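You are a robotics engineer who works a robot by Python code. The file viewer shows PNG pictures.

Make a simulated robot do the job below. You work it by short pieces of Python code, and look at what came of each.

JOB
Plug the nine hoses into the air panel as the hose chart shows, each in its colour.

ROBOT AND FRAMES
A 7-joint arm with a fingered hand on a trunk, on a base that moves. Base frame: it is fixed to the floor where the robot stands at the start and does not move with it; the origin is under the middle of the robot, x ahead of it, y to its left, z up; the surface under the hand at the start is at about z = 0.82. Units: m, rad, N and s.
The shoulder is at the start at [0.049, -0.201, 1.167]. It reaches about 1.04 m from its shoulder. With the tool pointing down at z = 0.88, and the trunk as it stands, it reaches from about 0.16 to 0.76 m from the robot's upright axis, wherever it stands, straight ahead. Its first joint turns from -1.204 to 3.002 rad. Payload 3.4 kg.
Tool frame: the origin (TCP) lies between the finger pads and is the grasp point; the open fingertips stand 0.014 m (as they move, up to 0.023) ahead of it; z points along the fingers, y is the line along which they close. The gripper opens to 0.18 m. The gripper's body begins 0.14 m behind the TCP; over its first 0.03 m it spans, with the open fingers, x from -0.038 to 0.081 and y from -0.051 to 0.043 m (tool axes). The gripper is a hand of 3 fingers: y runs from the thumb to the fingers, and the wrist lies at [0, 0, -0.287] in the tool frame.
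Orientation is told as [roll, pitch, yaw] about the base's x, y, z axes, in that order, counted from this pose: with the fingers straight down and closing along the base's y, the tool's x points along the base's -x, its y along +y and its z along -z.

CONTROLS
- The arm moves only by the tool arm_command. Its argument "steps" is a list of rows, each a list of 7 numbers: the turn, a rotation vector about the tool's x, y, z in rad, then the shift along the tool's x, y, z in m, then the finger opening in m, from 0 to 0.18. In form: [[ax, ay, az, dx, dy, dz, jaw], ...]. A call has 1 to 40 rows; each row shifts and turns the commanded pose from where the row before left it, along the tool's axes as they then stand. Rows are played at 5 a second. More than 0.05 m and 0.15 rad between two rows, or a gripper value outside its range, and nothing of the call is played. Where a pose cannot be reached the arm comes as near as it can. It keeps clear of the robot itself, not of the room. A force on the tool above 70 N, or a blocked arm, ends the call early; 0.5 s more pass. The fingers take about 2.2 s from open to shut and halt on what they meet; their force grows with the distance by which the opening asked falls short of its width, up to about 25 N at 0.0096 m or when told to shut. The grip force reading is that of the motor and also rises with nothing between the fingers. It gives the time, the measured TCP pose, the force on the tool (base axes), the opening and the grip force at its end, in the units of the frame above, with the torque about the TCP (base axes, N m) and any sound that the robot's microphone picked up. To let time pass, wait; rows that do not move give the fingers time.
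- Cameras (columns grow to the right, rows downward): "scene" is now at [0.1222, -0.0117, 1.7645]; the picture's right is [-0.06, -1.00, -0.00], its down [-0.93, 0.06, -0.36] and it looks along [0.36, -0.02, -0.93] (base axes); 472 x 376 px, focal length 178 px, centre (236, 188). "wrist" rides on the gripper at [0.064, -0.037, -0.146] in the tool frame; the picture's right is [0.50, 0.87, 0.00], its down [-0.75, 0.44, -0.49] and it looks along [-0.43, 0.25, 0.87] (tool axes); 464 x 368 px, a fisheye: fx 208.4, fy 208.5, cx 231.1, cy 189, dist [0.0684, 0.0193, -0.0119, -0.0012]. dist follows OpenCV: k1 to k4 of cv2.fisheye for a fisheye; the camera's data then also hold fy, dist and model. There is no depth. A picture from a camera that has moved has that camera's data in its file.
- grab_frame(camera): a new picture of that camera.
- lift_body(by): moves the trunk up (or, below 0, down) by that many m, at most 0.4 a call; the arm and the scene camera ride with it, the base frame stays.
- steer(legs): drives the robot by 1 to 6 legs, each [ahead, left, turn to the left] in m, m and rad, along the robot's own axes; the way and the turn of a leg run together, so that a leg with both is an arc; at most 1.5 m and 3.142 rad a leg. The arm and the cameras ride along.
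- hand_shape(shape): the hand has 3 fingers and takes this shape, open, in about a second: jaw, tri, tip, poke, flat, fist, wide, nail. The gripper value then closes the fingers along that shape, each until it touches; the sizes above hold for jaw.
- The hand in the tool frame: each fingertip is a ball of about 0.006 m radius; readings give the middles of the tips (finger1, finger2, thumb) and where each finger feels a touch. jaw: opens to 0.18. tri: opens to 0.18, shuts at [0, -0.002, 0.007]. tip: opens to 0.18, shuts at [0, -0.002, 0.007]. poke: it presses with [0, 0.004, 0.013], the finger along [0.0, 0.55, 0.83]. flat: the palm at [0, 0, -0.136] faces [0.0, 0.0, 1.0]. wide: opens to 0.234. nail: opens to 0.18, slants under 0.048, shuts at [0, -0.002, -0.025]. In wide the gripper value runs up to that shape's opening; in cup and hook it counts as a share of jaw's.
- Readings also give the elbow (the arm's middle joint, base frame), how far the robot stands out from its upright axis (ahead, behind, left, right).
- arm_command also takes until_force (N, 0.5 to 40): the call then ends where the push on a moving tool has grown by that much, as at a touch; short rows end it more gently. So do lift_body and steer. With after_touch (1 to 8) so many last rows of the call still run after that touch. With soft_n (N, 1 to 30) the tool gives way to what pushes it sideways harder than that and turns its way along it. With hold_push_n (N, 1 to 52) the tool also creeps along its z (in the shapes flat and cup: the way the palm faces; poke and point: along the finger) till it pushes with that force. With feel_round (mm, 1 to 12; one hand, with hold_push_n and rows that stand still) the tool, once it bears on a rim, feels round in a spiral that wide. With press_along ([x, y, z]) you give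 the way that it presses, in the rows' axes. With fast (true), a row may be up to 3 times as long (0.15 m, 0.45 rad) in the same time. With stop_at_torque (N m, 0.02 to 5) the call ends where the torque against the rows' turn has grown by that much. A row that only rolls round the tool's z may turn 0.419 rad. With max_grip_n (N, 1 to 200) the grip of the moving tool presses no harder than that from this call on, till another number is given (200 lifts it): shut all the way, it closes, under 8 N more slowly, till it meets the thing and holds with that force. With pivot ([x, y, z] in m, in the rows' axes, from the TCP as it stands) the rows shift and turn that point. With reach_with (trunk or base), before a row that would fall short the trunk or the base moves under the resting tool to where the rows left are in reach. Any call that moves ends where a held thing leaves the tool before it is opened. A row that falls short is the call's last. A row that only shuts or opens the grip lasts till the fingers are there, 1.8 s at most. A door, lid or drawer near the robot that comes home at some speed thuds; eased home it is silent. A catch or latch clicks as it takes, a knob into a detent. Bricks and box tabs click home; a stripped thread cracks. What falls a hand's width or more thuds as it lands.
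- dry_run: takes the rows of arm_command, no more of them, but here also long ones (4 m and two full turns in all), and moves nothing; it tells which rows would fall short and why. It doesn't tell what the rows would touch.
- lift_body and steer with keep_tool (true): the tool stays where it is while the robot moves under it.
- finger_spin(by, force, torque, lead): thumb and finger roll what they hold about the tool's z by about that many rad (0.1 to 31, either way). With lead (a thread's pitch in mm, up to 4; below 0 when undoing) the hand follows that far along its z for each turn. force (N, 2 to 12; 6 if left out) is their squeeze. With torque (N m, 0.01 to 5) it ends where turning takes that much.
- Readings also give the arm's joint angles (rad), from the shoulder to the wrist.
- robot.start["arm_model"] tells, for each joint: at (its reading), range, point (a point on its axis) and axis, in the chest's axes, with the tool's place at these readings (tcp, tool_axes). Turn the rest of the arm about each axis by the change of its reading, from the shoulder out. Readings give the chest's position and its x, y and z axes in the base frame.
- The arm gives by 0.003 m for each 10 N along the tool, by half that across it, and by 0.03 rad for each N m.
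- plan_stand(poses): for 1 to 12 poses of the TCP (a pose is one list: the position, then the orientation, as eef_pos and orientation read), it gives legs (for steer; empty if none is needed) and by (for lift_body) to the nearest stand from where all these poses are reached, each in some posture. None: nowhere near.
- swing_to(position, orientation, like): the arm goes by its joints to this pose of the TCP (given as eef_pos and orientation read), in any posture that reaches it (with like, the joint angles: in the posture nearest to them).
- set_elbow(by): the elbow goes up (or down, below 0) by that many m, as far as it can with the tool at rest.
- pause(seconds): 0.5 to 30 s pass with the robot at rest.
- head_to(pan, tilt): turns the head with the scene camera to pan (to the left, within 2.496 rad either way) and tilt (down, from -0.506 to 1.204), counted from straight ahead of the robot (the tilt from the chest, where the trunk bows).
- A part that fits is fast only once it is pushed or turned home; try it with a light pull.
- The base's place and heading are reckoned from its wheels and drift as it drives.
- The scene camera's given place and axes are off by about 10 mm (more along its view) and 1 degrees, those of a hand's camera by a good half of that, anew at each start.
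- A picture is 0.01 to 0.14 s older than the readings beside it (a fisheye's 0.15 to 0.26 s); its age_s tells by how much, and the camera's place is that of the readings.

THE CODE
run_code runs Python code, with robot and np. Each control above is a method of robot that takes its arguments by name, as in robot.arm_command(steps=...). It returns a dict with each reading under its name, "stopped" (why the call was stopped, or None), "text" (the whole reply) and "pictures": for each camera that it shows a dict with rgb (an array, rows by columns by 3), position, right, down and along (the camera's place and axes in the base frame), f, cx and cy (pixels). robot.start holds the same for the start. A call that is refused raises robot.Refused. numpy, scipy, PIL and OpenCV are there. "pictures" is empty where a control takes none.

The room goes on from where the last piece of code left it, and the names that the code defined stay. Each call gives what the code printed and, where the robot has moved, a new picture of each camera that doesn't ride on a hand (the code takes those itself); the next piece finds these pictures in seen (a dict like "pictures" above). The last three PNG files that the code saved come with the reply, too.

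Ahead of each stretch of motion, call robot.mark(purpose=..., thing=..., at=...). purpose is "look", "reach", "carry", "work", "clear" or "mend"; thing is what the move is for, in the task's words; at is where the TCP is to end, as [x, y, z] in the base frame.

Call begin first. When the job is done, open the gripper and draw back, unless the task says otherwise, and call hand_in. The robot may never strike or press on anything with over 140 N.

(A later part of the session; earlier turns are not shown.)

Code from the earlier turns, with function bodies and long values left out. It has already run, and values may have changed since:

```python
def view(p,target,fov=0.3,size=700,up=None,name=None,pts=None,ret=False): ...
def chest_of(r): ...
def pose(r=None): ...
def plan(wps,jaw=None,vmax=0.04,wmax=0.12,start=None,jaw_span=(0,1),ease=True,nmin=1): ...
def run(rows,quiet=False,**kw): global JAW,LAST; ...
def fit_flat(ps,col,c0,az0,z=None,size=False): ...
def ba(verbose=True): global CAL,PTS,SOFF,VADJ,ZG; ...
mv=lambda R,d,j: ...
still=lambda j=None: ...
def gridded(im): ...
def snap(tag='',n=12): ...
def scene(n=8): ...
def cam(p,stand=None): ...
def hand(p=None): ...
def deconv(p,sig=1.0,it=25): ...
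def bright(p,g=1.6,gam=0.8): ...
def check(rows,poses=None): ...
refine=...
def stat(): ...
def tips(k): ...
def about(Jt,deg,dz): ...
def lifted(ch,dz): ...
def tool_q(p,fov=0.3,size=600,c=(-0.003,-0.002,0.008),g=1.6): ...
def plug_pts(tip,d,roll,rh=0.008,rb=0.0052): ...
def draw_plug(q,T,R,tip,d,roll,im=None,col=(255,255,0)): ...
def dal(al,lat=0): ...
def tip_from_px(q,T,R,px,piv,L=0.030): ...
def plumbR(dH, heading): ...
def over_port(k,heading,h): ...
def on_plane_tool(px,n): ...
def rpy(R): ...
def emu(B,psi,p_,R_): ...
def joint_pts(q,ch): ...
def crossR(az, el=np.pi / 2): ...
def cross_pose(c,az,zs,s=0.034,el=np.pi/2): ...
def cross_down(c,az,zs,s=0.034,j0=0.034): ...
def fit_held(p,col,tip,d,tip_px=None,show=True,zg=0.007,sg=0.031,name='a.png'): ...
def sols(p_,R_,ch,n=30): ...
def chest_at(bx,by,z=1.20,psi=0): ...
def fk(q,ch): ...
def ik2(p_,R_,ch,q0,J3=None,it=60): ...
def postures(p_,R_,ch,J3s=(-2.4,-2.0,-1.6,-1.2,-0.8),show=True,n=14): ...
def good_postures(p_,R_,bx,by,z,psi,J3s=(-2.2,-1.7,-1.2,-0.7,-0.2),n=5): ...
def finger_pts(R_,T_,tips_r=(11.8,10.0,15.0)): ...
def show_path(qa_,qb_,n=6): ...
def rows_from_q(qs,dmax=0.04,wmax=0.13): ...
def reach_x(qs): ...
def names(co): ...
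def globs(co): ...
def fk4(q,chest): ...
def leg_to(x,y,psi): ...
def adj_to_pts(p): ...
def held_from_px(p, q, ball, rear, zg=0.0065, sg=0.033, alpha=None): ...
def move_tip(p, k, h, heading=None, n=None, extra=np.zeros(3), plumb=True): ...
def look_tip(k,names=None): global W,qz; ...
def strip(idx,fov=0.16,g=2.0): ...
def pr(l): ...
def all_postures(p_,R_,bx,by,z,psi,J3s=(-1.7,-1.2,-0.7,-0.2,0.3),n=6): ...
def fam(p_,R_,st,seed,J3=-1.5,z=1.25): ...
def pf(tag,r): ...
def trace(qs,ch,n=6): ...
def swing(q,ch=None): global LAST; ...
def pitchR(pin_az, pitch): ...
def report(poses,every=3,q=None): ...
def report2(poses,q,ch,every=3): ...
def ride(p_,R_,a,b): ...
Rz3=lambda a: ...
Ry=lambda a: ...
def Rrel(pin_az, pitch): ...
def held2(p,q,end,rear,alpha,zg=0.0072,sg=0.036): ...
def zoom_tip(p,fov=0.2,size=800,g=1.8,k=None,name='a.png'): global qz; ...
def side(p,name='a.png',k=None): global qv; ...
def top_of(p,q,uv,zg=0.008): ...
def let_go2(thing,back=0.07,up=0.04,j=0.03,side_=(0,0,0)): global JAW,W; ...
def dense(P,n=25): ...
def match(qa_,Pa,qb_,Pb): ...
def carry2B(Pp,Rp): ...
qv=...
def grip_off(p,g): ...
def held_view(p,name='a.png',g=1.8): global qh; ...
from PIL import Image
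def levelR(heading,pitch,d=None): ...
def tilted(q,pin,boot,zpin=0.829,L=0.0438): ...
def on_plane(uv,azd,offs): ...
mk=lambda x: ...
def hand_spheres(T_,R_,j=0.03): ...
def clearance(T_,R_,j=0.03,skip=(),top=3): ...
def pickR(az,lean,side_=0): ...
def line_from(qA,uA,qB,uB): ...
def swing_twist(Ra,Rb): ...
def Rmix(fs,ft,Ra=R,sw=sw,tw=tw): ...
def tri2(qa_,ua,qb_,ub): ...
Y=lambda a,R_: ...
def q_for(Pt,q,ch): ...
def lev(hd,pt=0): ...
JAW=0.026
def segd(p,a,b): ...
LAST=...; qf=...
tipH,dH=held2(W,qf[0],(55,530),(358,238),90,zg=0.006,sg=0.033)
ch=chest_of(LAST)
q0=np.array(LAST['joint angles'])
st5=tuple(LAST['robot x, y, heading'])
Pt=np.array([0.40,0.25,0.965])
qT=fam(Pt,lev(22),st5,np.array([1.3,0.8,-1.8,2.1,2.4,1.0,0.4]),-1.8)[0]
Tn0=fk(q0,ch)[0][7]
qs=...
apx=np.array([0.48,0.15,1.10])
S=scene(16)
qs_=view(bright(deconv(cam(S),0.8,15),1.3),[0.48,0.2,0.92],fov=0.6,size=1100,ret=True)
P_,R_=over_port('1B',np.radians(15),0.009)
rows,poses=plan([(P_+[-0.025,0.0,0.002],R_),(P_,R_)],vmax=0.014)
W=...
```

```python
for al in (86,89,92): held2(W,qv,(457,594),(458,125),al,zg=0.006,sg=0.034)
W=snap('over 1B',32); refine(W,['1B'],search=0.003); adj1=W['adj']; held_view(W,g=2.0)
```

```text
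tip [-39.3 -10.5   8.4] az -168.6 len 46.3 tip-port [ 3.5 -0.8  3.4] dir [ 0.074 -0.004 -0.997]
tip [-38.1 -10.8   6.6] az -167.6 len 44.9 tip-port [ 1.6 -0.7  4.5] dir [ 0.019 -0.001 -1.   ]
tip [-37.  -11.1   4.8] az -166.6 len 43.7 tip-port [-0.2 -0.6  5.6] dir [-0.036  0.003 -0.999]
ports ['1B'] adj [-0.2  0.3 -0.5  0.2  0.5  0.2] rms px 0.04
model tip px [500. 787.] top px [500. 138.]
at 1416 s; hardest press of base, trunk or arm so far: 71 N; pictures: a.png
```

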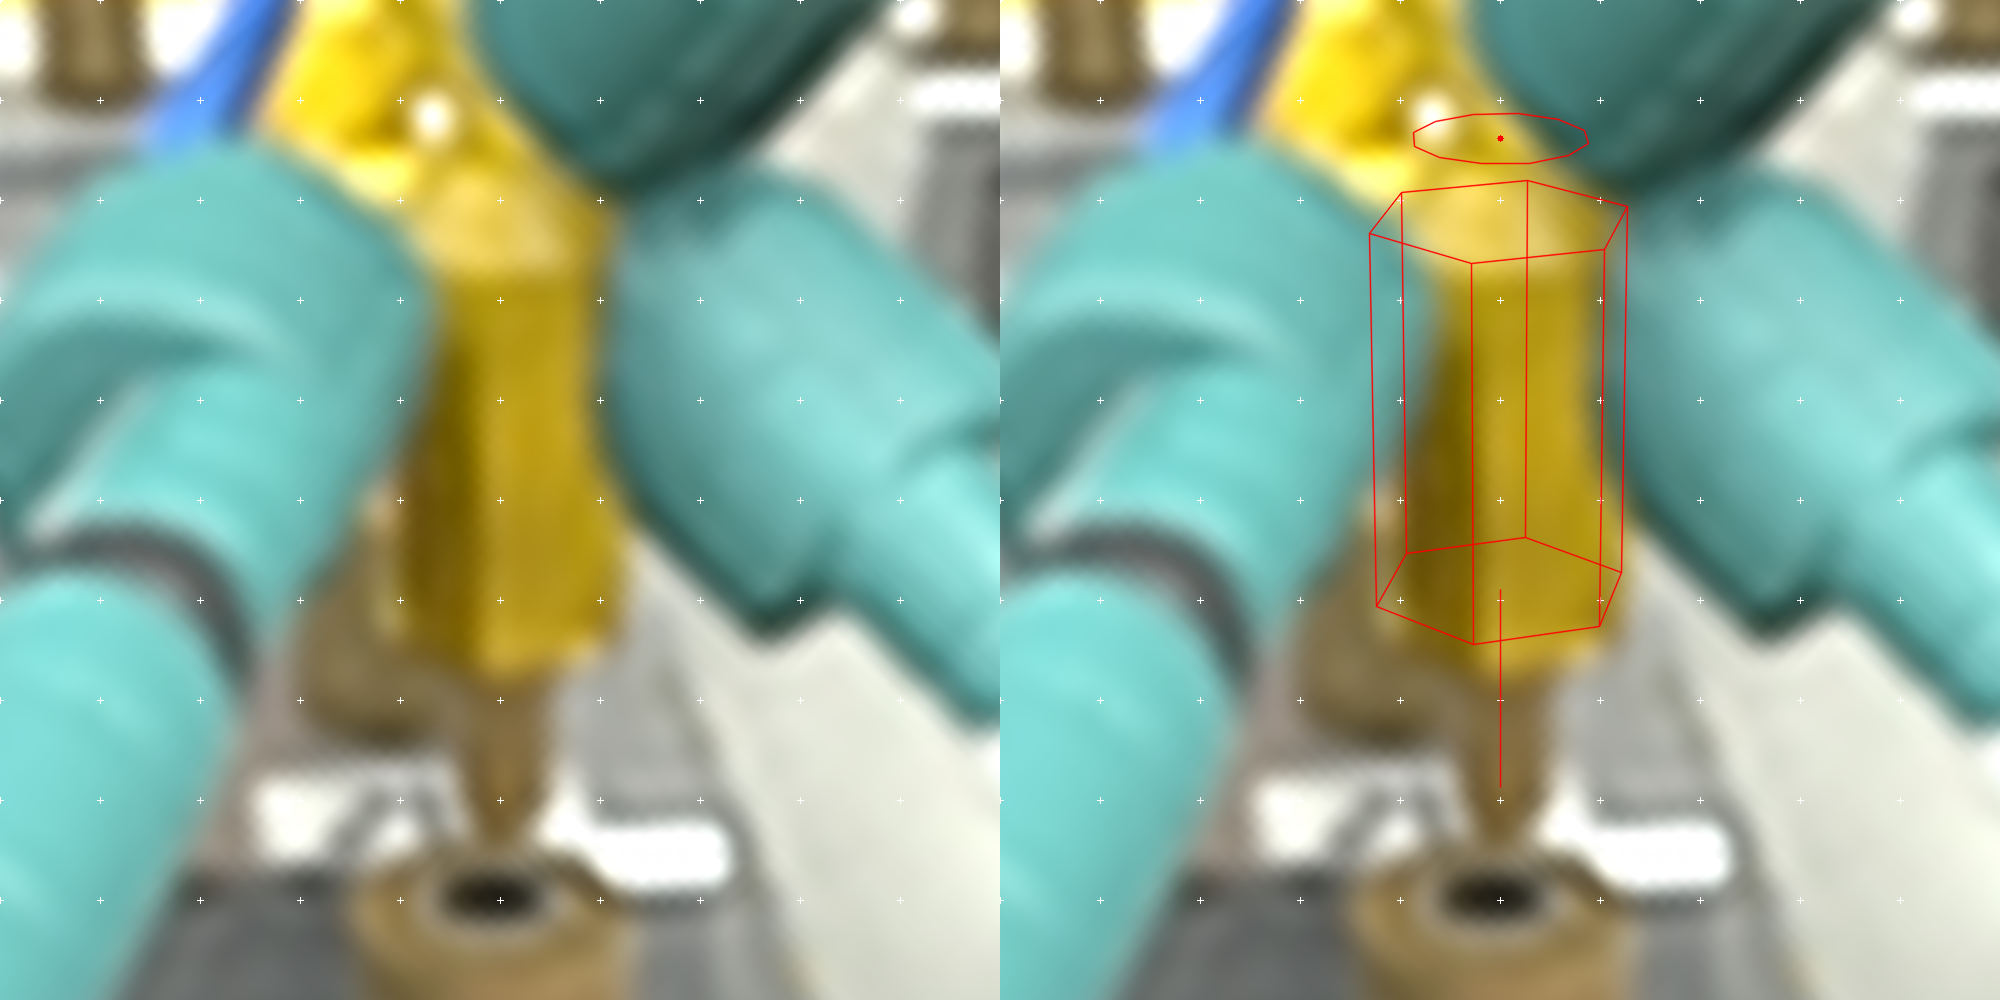

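```python
tipH,dH=held2(W,qv,(457,594),(458,125),88.5,zg=0.006,sg=0.034)
robot.mark(purpose='work',thing='yellow hose plug into valve port 1B',at=[float(v) for v in pose()[0]-[0,0,0.018]])
T0_,R=pose()
run([mv(R,[-0.0009,0.0003,-0.0005],JAW)]*2+[mv(R,[0,0,-0.0013],JAW)]*8+[still()]*2,quiet=True,until_force=2.5); stat(); print('went',((pose()[0]-T0_)*1000).round(1))
W=snap('at 1B',24); W['adj']=adj1; side(W)
```

```text
tip [-38.3 -10.7   6.9] az -167.8 len 45.1 tip-port [ 1.9 -0.8  4.3] dir [ 0.028 -0.001 -1.   ]
stopped in row 8: the force on the tool changed by as much as was asked; the commanded pose now lies on the row's line, as far along as the tool got w 0.0168 10.0 F [-0.2, 0.7, 0.3] [[0.0078, 0.0075, 0.0054], [-0.0046, 0.0069, 0.0049], [0.0006, -0.0126, 0.0064]] touch [[0.004, 0.0059, 0.0055], [-0.004, 0.005, 0.0052], [-0.0005, -0.0094, 0.0058]] pinch [0.4448 0.0844 0.9196] None
went [-1.4  3.4 -4.9]
hole px [450. 649.] per mm [[-0.7, -5.3], [-10.9, 0.4], [0.0, -9.6]]
at 1418 s; hardest press of base, trunk or arm so far: 71 N; pictures: scene, a.png
```

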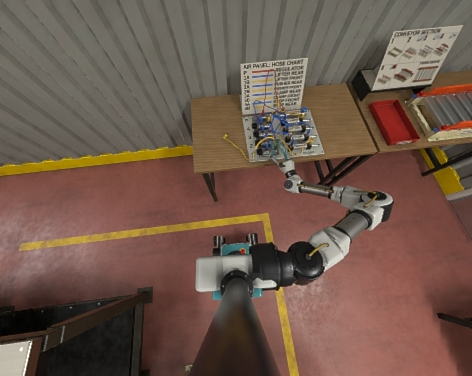

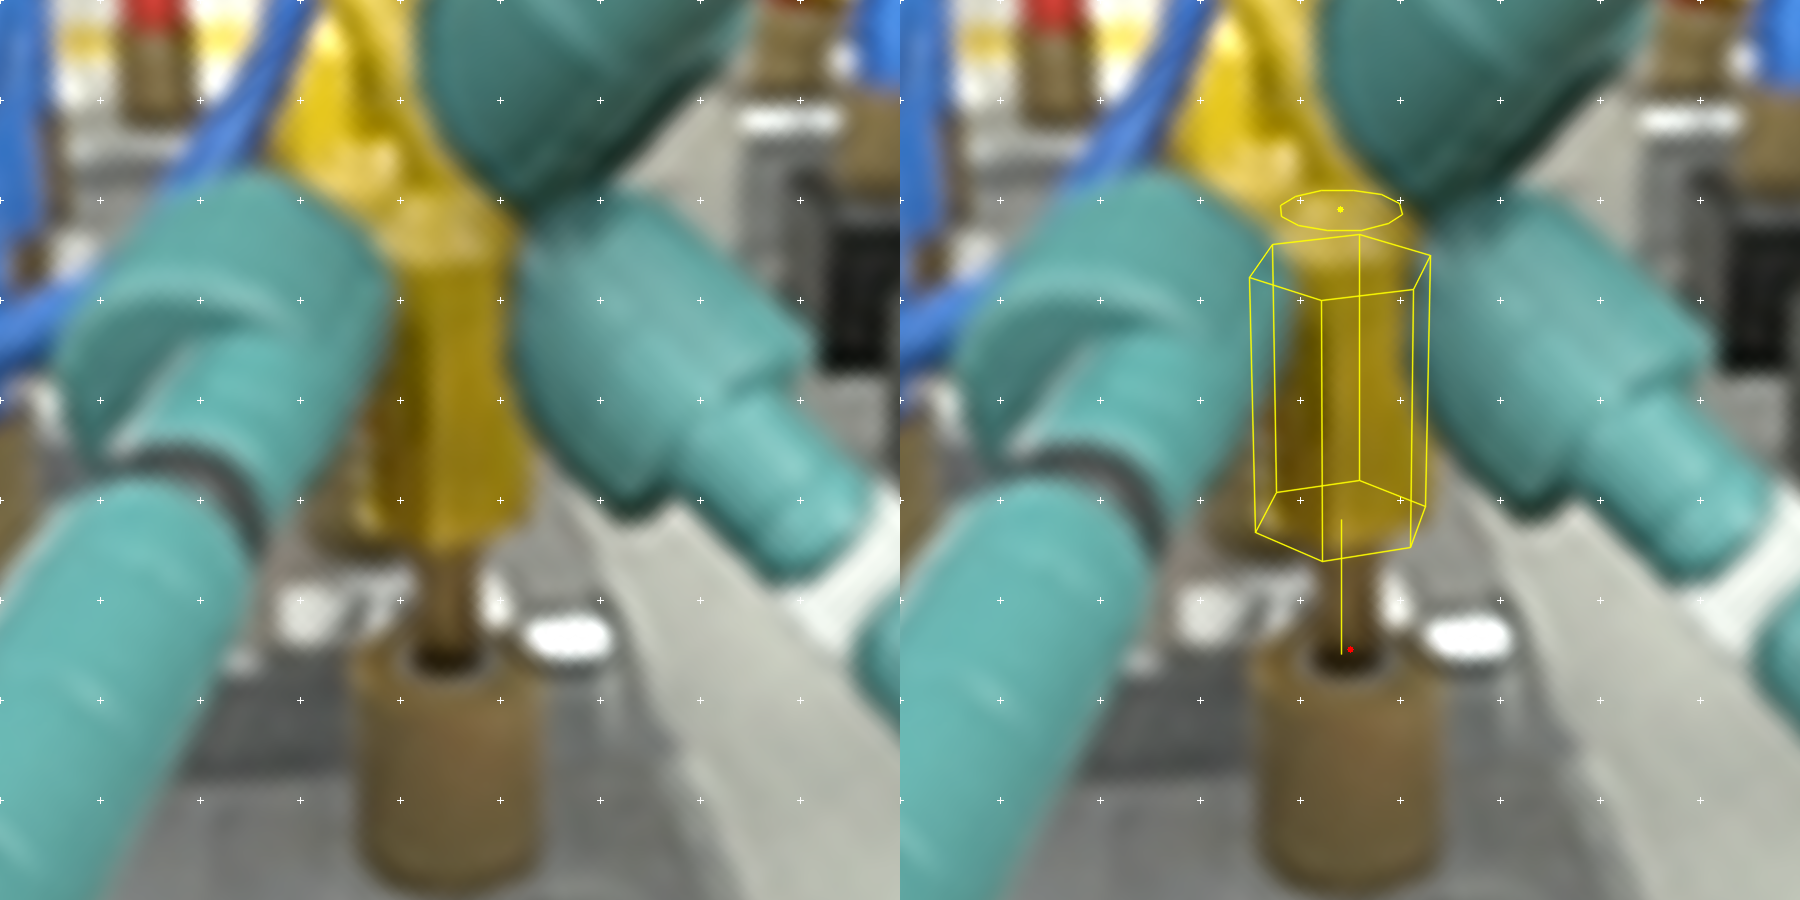

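```python
W=snap('at 1B',32); W['adj']=adj1; zoom_tip(W,g=2.3,fov=0.16); print(LAST['text'][:600])
```

```text
hole px [400. 582.] per mm [[-1.7, -12.5], [-25.6, 0.8], [0.0, -22.4]] ray [ 0.89 -0.06 -0.46]
clock: 1418.3
eef_pos: [0.4389, 0.0822, 0.9215]
orientation: [1.573, 1.349, -1.311]
contact_force: [-0.2, 0.7, 0.3]
wrist_torque: [-0.03, 0.0, -0.01]
gripper_width: 0.0168
grasp_force: 10.0
shape: jaw
fingertips: [[0.0078, 0.0075, 0.0054], [-0.0046, 0.0069, 0.0049], [0.0006, -0.0126, 0.0064]]
touch: [[0.004, 0.0059, 0.0055], [-0.004, 0.005, 0.0052], [-0.0005, -0.0094, 0.0058]]
joint angles: [1.299, 1.129, -1.991, 1.969, 2.161, 0.904, 0.531]
elbow: [-0.0338, -0.1753, 1.1759]
joints allow a turn about the tool's z of: [2.618, -3.665]
trunk travel left (down, up): [-0.353, 0.189]
robot x, y, head
at 1418 s; hardest press of base, trunk or arm so far: 71 N; pictures: a.png
```

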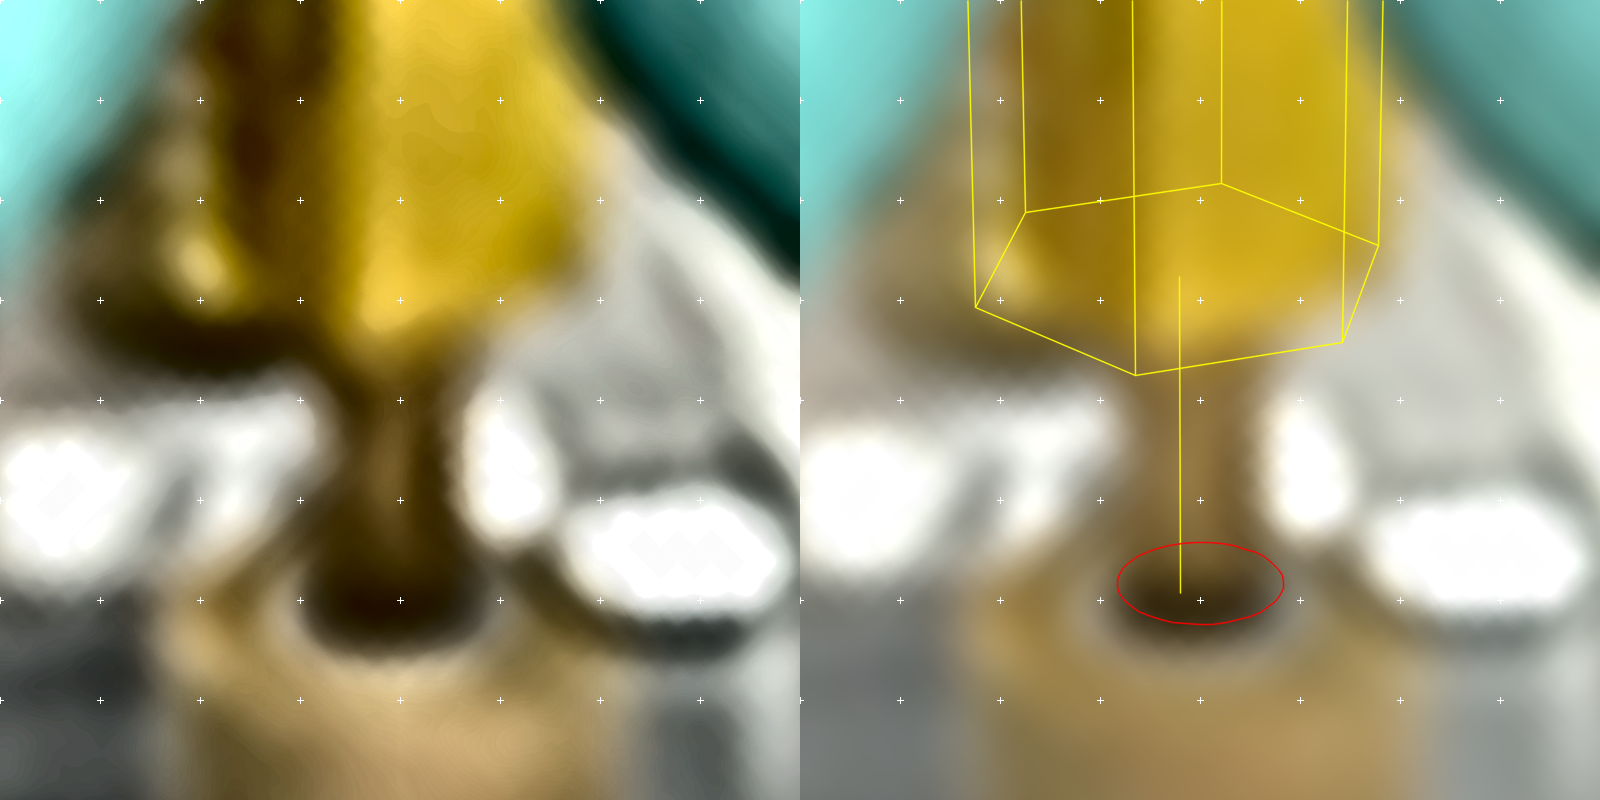

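```python
T0_,R=pose()
run([mv(R,[0,0,-0.001],JAW)]*2+[still()]*3,quiet=True); stat(); print('went',((pose()[0]-T0_)*1000).round(1))
W=snap('at 1B',32); W['adj']=adj1; zoom_tip(W,g=2.3,fov=0.16)
```

```text
None w 0.0168 10.1 F [-0.05, 0.53, 2.82] [[0.0078, 0.0075, 0.0054], [-0.0046, 0.0069, 0.0049], [0.0006, -0.0126, 0.0064]] touch [[0.0042, 0.006, 0.0051], [-0.004, 0.0058, 0.0055], [-0.001, -0.0096, 0.0067]] pinch [0.4439 0.0831 0.9197] None
went [-0.9 -1.3  0.1]
hole px [400. 582.] per mm [[-1.6, -12.4], [-25.5, 0.8], [0.0, -22.4]] ray [ 0.89 -0.06 -0.46]
at 1419 s; hardest press of base, trunk or arm so far: 71 N; pictures: scene, a.png
```

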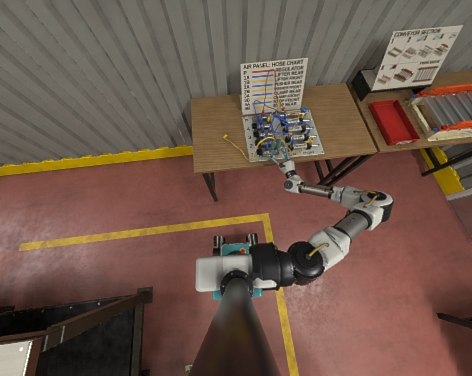

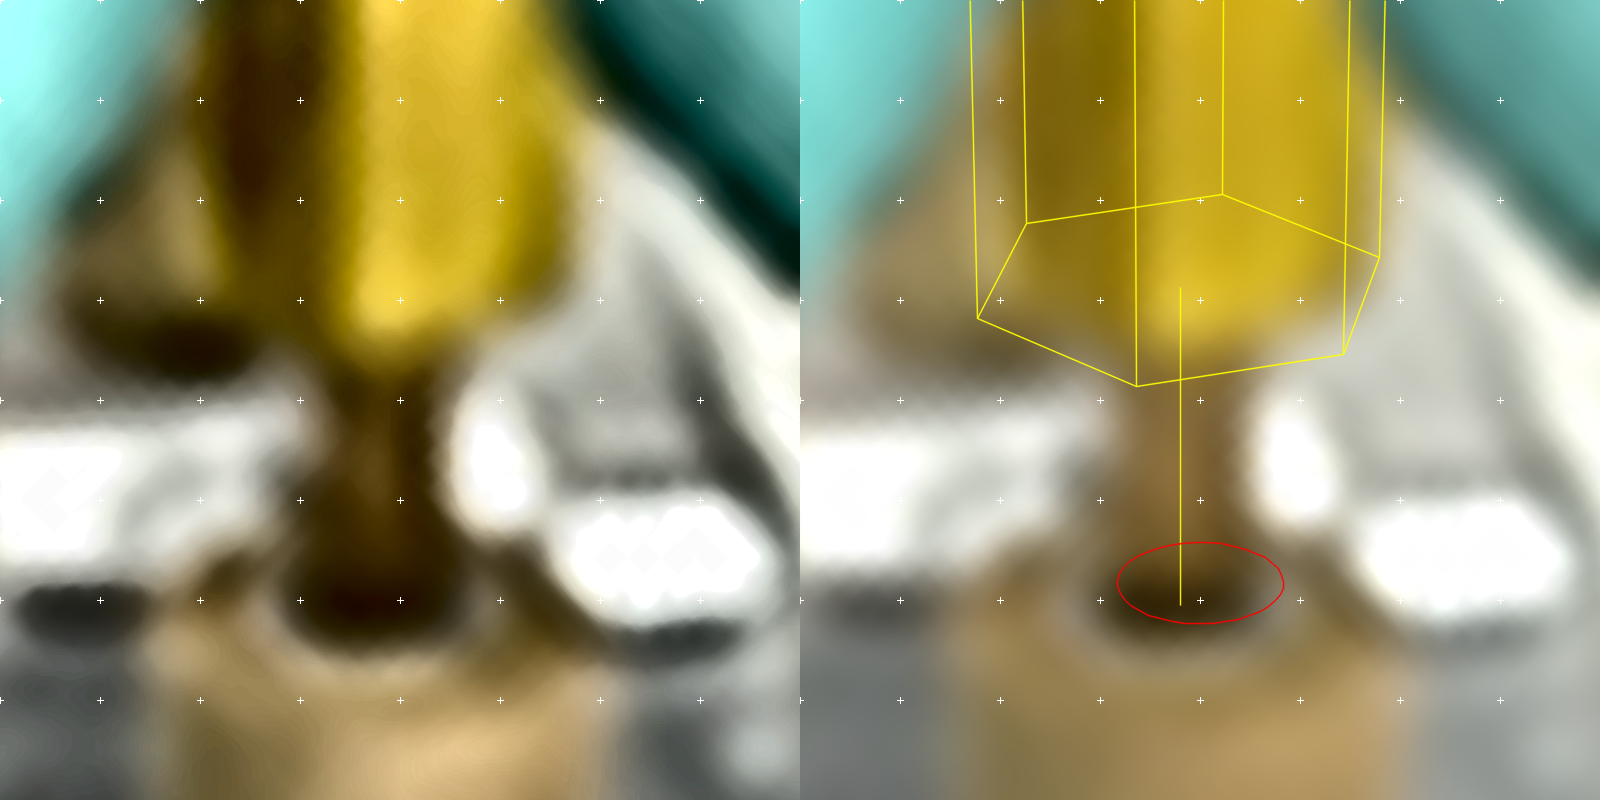

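```python
import inspect
print(LAST.keys())
print(pose())
```

```text
dict_keys(['stopped', 'text', 'clock', 'eef_pos', 'orientation', 'contact_force', 'mean force', 'wrist_torque', 'gripper_width', 'grasp_force', 'shape', 'fingertips', 'touch', 'joint angles', 'elbow', "joints allow a turn about the tool's z of", 'trunk travel left (down, up)', 'robot x, y, heading', 'stands out', 'chest position', 'chest axes', 'head pan, tilt', 'hardest press of base, trunk or arm so far', 'stops so far', 'pictures'])
(array([0.438 , 0.0809, 0.9216]), array([[-0.05827102,  0.2464194 ,  0.96740993],
       [ 0.20908677, -0.94455125,  0.25319096],
       [ 0.97615942,  0.21702631,  0.00351693]]))
at 1419 s; hardest press of base, trunk or arm so far: 71 N; pictures: none, as the robot has not moved
```

```python
W=snap('1Brim'); W['adj']=adj1
zoom_tip(W,name='a.png'); side(W,name='b.png')
stat(); T,R=pose(); Th,Rh=hand(W); print('tip',(Th+Rh@tipH-np.array(PTS['1B']))*1000,'dir',Rh@dH)
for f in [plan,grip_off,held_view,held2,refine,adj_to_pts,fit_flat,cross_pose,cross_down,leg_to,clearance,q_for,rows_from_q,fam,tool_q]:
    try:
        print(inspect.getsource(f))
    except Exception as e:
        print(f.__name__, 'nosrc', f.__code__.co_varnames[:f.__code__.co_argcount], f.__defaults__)
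```

```text
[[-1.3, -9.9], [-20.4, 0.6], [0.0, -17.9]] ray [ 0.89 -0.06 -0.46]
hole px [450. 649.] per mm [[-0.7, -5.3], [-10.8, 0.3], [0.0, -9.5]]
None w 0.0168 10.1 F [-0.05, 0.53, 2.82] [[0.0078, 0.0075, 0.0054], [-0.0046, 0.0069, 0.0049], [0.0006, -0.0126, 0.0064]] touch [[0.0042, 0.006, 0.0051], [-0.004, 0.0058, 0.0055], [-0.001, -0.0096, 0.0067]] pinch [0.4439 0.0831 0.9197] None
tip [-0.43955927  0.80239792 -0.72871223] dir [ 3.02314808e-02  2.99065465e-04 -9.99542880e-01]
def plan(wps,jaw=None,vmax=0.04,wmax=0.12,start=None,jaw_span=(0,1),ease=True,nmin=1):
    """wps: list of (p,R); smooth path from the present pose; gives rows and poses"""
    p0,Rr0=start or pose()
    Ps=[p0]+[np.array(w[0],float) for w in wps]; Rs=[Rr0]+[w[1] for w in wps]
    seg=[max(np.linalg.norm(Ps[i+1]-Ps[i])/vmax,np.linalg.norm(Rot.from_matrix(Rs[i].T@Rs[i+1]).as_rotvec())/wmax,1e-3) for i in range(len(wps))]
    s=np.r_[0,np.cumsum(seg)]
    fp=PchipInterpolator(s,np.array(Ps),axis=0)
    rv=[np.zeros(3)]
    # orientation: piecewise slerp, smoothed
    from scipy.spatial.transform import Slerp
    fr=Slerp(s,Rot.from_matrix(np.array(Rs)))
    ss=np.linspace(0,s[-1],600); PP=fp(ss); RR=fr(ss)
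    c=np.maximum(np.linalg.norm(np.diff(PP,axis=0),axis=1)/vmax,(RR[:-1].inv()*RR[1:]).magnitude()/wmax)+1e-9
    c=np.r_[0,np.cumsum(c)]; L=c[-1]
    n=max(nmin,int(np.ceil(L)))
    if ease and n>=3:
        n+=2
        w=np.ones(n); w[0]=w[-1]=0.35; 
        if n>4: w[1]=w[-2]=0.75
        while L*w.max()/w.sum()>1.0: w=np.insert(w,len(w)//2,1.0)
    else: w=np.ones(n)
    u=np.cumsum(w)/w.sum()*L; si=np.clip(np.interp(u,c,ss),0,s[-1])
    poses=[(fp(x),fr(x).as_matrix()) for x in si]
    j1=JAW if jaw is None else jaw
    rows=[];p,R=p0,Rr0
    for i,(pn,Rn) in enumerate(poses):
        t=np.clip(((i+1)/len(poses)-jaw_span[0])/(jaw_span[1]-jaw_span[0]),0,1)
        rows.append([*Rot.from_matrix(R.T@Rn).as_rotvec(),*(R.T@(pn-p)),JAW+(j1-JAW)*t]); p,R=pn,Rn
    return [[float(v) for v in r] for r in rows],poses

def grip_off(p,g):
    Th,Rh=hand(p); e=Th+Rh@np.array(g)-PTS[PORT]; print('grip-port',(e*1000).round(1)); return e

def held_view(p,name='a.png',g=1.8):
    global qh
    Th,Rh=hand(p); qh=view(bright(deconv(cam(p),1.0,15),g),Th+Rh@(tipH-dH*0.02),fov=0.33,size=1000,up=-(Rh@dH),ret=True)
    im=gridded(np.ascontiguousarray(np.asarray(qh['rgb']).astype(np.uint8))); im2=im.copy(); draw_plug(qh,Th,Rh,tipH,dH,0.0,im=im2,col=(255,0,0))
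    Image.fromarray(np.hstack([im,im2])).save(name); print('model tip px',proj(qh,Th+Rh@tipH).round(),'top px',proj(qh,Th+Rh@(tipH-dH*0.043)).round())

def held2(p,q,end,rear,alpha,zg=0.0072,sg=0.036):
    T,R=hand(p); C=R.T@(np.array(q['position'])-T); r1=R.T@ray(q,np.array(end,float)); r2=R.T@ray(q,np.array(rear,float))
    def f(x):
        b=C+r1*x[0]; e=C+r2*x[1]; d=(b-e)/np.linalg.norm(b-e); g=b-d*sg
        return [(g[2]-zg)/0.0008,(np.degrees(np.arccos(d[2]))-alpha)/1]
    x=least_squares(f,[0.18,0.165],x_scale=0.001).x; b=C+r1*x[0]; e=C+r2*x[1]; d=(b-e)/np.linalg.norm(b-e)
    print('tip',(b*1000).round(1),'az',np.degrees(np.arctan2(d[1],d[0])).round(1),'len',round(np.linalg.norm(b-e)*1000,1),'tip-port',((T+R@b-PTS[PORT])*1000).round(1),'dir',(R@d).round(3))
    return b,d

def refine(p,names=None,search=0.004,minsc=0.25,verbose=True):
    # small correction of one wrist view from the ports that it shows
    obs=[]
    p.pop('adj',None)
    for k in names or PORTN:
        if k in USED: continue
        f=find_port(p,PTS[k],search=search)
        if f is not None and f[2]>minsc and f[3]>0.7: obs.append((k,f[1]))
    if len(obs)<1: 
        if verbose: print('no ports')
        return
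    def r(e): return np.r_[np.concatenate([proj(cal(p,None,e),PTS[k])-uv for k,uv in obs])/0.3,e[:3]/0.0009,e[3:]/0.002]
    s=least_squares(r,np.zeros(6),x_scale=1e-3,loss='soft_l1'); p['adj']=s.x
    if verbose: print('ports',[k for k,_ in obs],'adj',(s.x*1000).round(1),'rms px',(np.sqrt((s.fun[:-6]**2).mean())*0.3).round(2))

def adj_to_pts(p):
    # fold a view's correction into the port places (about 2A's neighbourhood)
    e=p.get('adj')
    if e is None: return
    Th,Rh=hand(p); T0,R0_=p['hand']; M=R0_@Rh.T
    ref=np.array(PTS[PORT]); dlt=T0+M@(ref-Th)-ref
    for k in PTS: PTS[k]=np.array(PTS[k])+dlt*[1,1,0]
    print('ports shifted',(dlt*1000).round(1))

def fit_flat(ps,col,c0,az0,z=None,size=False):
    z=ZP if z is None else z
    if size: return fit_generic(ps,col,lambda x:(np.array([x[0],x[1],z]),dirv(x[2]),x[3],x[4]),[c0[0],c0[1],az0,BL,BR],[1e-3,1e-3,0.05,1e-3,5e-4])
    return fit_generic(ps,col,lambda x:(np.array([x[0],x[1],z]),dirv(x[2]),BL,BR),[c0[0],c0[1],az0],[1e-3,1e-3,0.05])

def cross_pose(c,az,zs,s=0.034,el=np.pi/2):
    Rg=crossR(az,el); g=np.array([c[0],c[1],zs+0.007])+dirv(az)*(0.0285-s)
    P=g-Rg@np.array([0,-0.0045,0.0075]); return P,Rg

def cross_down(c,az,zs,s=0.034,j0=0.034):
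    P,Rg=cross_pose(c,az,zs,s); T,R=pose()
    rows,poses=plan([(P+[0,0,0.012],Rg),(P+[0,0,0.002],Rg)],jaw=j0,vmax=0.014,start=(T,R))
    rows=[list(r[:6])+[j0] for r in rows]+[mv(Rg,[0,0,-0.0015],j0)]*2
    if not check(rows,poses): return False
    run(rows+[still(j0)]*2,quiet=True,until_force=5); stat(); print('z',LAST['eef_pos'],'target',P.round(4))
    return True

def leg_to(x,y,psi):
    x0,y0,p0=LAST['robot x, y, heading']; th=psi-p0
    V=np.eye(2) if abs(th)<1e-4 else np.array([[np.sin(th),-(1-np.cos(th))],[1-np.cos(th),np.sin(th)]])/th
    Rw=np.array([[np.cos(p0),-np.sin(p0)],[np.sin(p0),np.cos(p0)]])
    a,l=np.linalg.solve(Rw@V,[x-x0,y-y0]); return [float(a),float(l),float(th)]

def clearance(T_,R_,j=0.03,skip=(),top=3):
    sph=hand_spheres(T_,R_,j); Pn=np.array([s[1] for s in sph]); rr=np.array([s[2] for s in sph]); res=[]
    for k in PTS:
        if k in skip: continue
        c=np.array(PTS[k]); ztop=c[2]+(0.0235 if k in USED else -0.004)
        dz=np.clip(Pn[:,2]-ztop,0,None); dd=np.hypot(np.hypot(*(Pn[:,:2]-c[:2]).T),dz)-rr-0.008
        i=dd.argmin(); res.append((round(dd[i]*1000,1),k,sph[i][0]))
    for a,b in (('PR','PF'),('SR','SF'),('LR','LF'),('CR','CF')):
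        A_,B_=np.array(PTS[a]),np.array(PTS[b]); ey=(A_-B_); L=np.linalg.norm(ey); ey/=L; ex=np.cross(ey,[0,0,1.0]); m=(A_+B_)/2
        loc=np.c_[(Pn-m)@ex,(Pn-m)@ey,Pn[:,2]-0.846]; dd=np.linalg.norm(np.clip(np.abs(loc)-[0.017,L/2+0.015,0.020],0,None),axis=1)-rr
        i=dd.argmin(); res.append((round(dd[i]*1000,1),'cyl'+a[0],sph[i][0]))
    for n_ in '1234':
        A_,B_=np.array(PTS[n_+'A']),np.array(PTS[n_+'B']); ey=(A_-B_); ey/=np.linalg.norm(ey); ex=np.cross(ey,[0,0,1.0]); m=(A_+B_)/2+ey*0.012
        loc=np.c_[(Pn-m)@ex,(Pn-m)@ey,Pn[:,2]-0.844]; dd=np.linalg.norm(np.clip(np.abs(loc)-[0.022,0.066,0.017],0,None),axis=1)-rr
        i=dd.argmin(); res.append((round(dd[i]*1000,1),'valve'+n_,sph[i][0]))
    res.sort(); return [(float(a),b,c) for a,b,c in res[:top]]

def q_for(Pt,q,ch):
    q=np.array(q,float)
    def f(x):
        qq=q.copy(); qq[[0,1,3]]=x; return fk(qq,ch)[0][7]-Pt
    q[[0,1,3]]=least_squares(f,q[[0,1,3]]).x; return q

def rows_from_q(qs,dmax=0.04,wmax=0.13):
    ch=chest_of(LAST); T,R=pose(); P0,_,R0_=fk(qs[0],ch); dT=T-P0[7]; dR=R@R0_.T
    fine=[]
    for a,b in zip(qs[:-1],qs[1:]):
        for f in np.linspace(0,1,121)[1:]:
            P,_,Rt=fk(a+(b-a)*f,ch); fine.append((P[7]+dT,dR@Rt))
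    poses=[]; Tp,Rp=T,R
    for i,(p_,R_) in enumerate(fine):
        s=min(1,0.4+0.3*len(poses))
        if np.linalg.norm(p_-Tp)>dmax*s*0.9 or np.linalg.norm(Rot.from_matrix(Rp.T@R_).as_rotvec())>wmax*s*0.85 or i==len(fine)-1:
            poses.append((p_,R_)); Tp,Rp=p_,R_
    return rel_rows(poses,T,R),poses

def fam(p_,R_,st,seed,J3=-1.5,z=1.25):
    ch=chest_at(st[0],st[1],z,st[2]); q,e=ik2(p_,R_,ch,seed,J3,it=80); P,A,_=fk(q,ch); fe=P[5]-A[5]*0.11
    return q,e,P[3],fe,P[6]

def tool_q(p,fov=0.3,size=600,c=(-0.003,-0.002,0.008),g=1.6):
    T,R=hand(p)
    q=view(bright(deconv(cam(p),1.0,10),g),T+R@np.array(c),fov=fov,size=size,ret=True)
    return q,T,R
at 1419 s; hardest press of base, trunk or arm so far: 71 N; pictures: a.png, b.png
```

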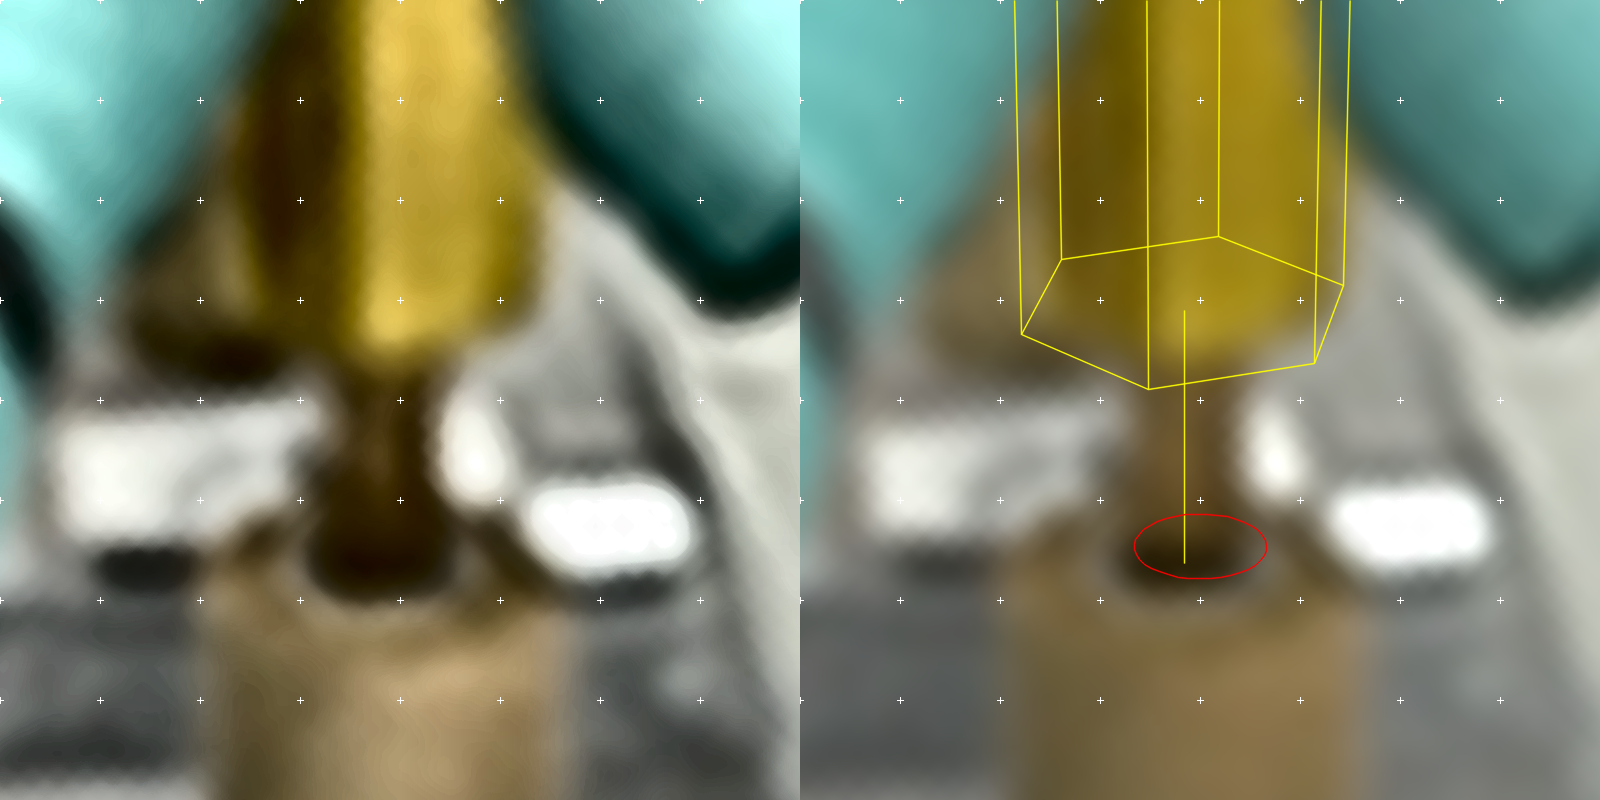

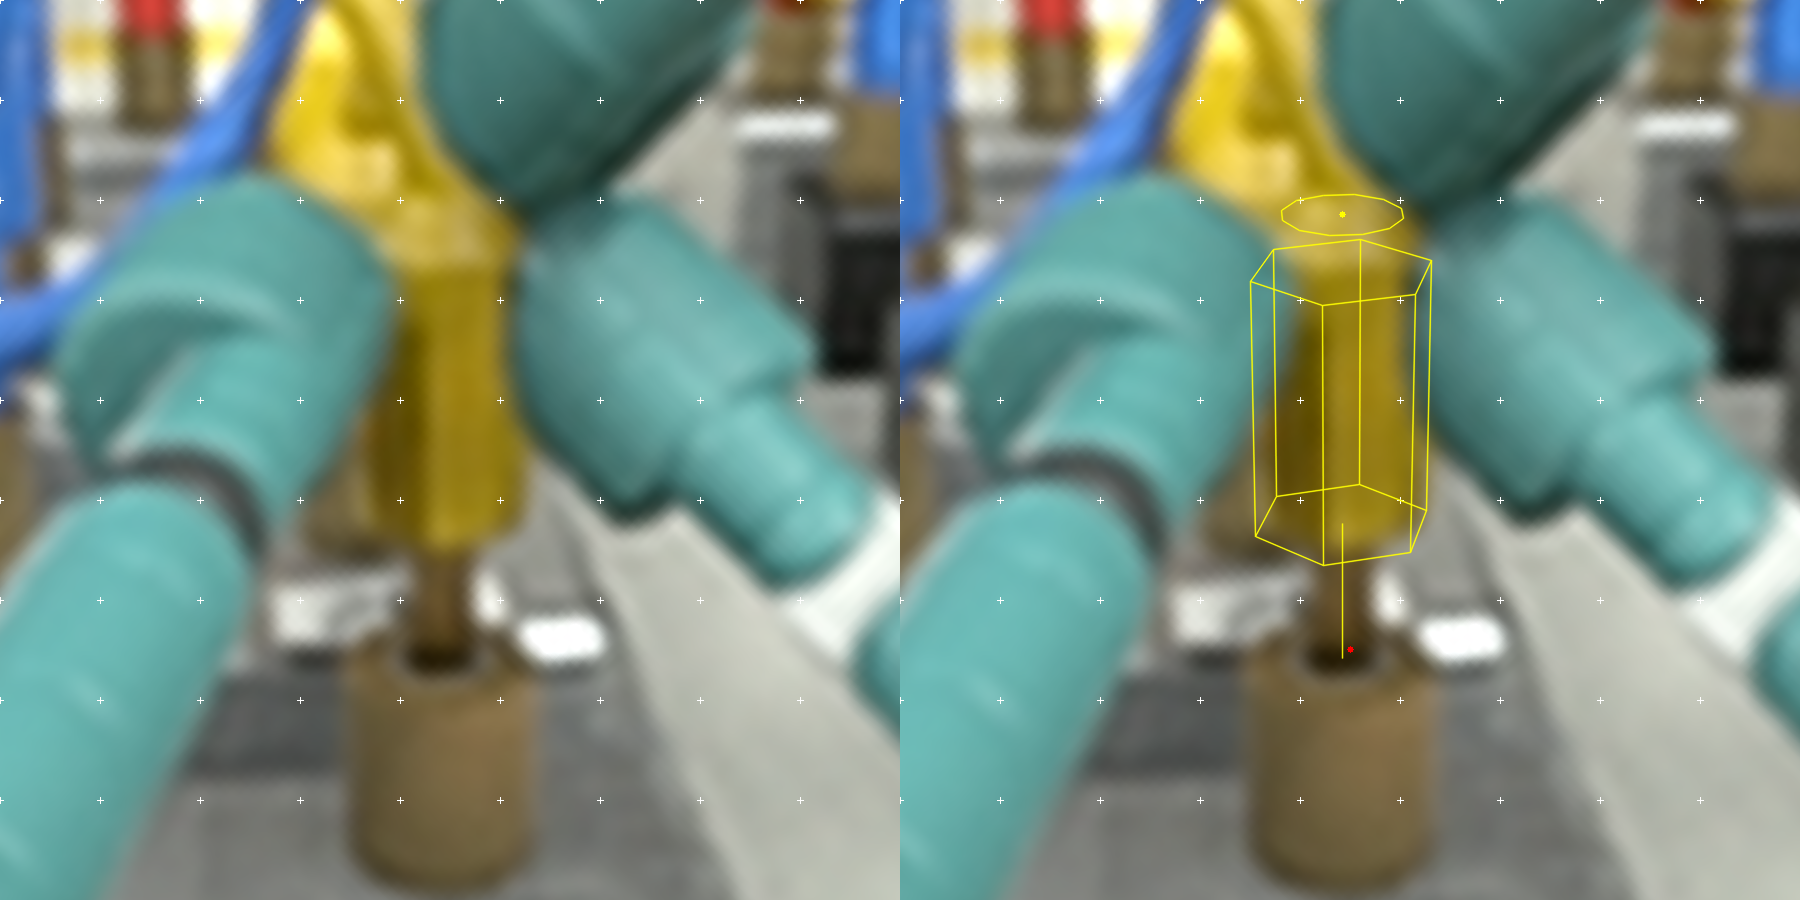

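```python
T,R=pose()
robot.mark(purpose='work',thing='yellow plug into port 1B',at=[float(v) for v in T+[-0.0017,0,-0.013]])
rows=[mv(R,[-0.0003,0,0.002],JAW),mv(R,[-0.0014,0,0.0003],JAW)]
run(rows,quiet=True)
rows=[mv(R,[0,0,-0.0012],JAW)]*6+[still()]*2
run(rows,quiet=True,until_force=2.5); stat()
W=snap('1Btry'); W['adj']=adj1; Th,Rh=hand(W); print('tip',(Th+Rh@tipH-np.array(PTS['1B']))*1000,'dir',Rh@dH)
side(W)
```

```text
stopped in row 6: the force on the tool changed by as much as was asked; the commanded pose now lies on the row's line, as far along as the tool got w 0.0167 10.1 F [-1.4, 1.0, -0.5] [[0.0078, 0.0075, 0.0054], [-0.0046, 0.0069, 0.0049], [0.0006, -0.0126, 0.0064]] touch [[0.0029, 0.0057, 0.0054], [-0.0041, 0.005, 0.0061], [-0.0009, -0.0089, 0.0054]] pinch [0.443  0.0821 0.9156] None
tip [-1.7737674   0.62779438 -4.16039962] dir [ 2.73296366e-02 -1.29015198e-04 -9.99626467e-01]
hole px [450. 651.] per mm [[-0.7, -5.1], [-10.9, 0.3], [0.0, -9.7]]
at 1422 s; hardest press of base, trunk or arm so far: 71 N; pictures: scene, a.png
```

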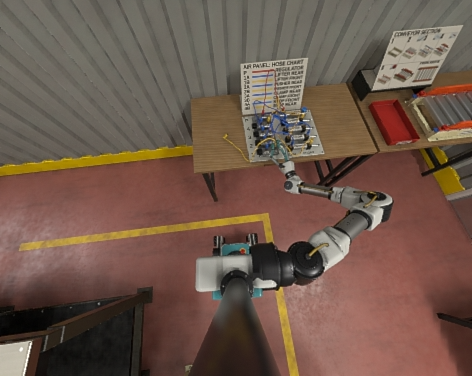

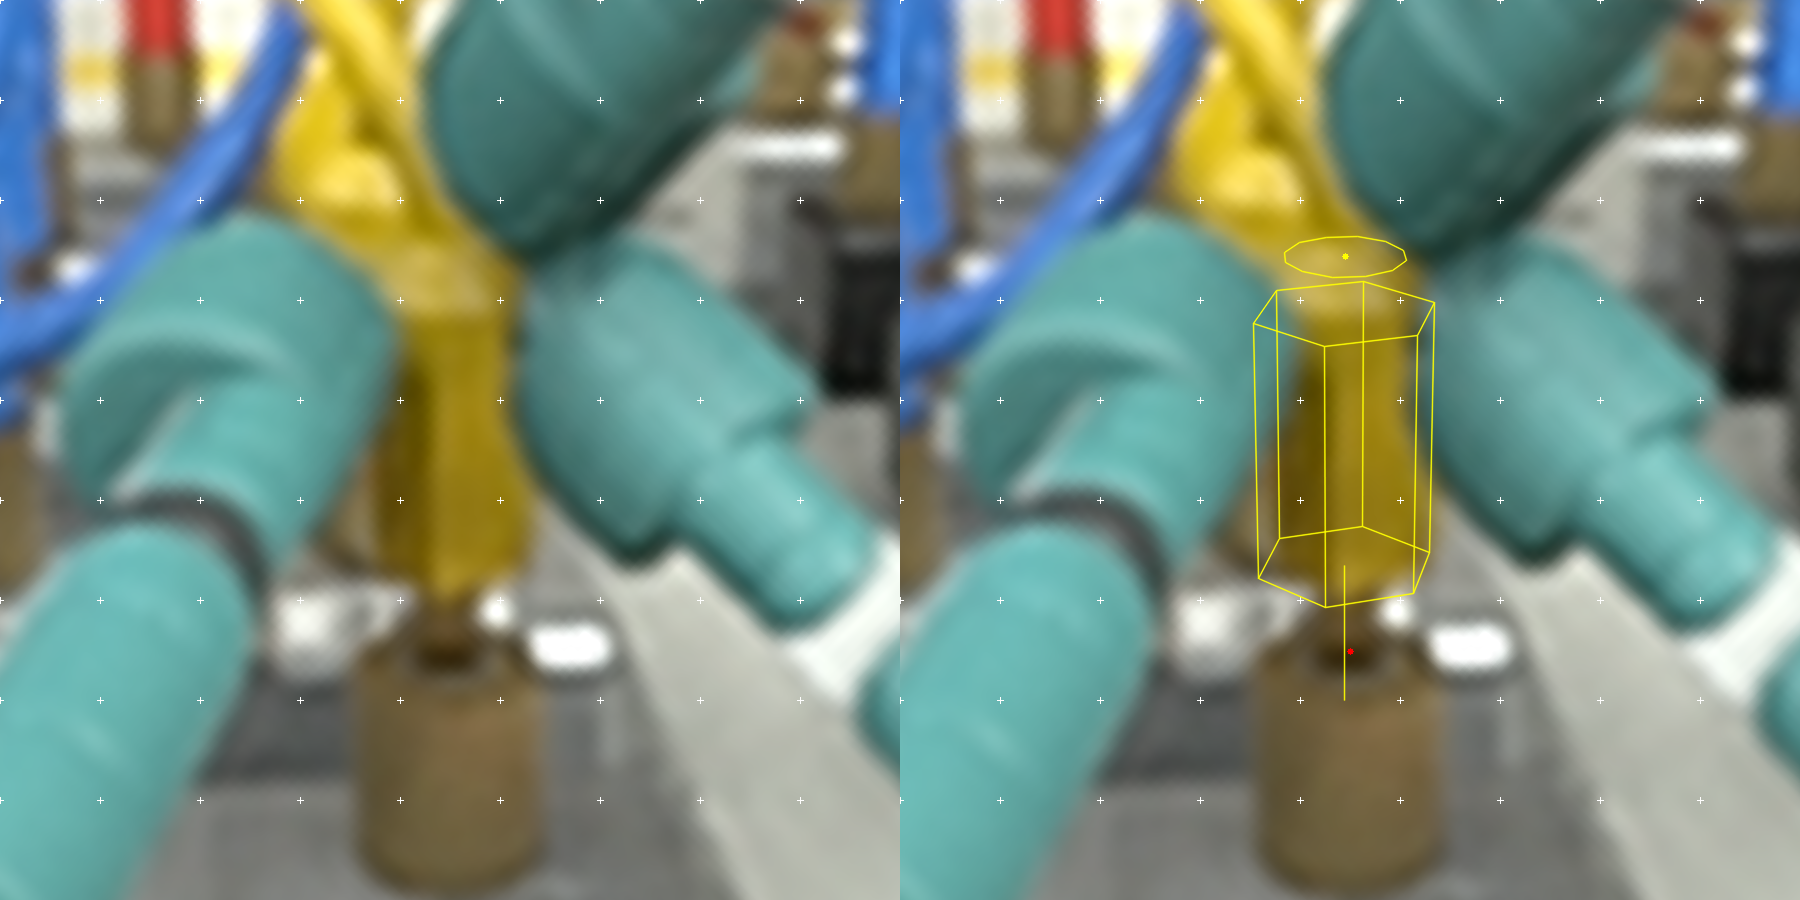

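```python
T,R=pose(); JAW=0.006
rows=[mv(R,[0,0,-0.001],JAW)]*2+[mv(R,[0,0,-0.0015],JAW)]*9+[still()]*2
run(rows,quiet=True,until_force=15,max_grip_n=15); stat()
W=snap('1Bpush'); W['adj']=adj1; Th,Rh=hand(W); print('tip',(Th+Rh@tipH-np.array(PTS['1B']))*1000,'dir',Rh@dH)
side(W)
```

```text
None w 0.0148 15.0 F [-0.92, 1.94, 12.47] [[0.0076, 0.007, 0.0063], [-0.0029, 0.0075, 0.0045], [-0.0005, -0.0115, 0.0055]] touch [[0.0046, 0.0061, 0.0068], [-0.0019, 0.0052, 0.0054], [-0.0014, -0.0086, 0.0059]] pinch [0.4436 0.0828 0.9094] None
tip [ -0.6761613    0.93919483 -10.76420634] dir [ 0.04160327 -0.00137061 -0.99913327]
hole px [450. 659.] per mm [[-0.7, -4.8], [-11.1, 0.3], [0.0, -10.1]]
at 1424 s; hardest press of base, trunk or arm so far: 71 N; pictures: scene, a.png
```

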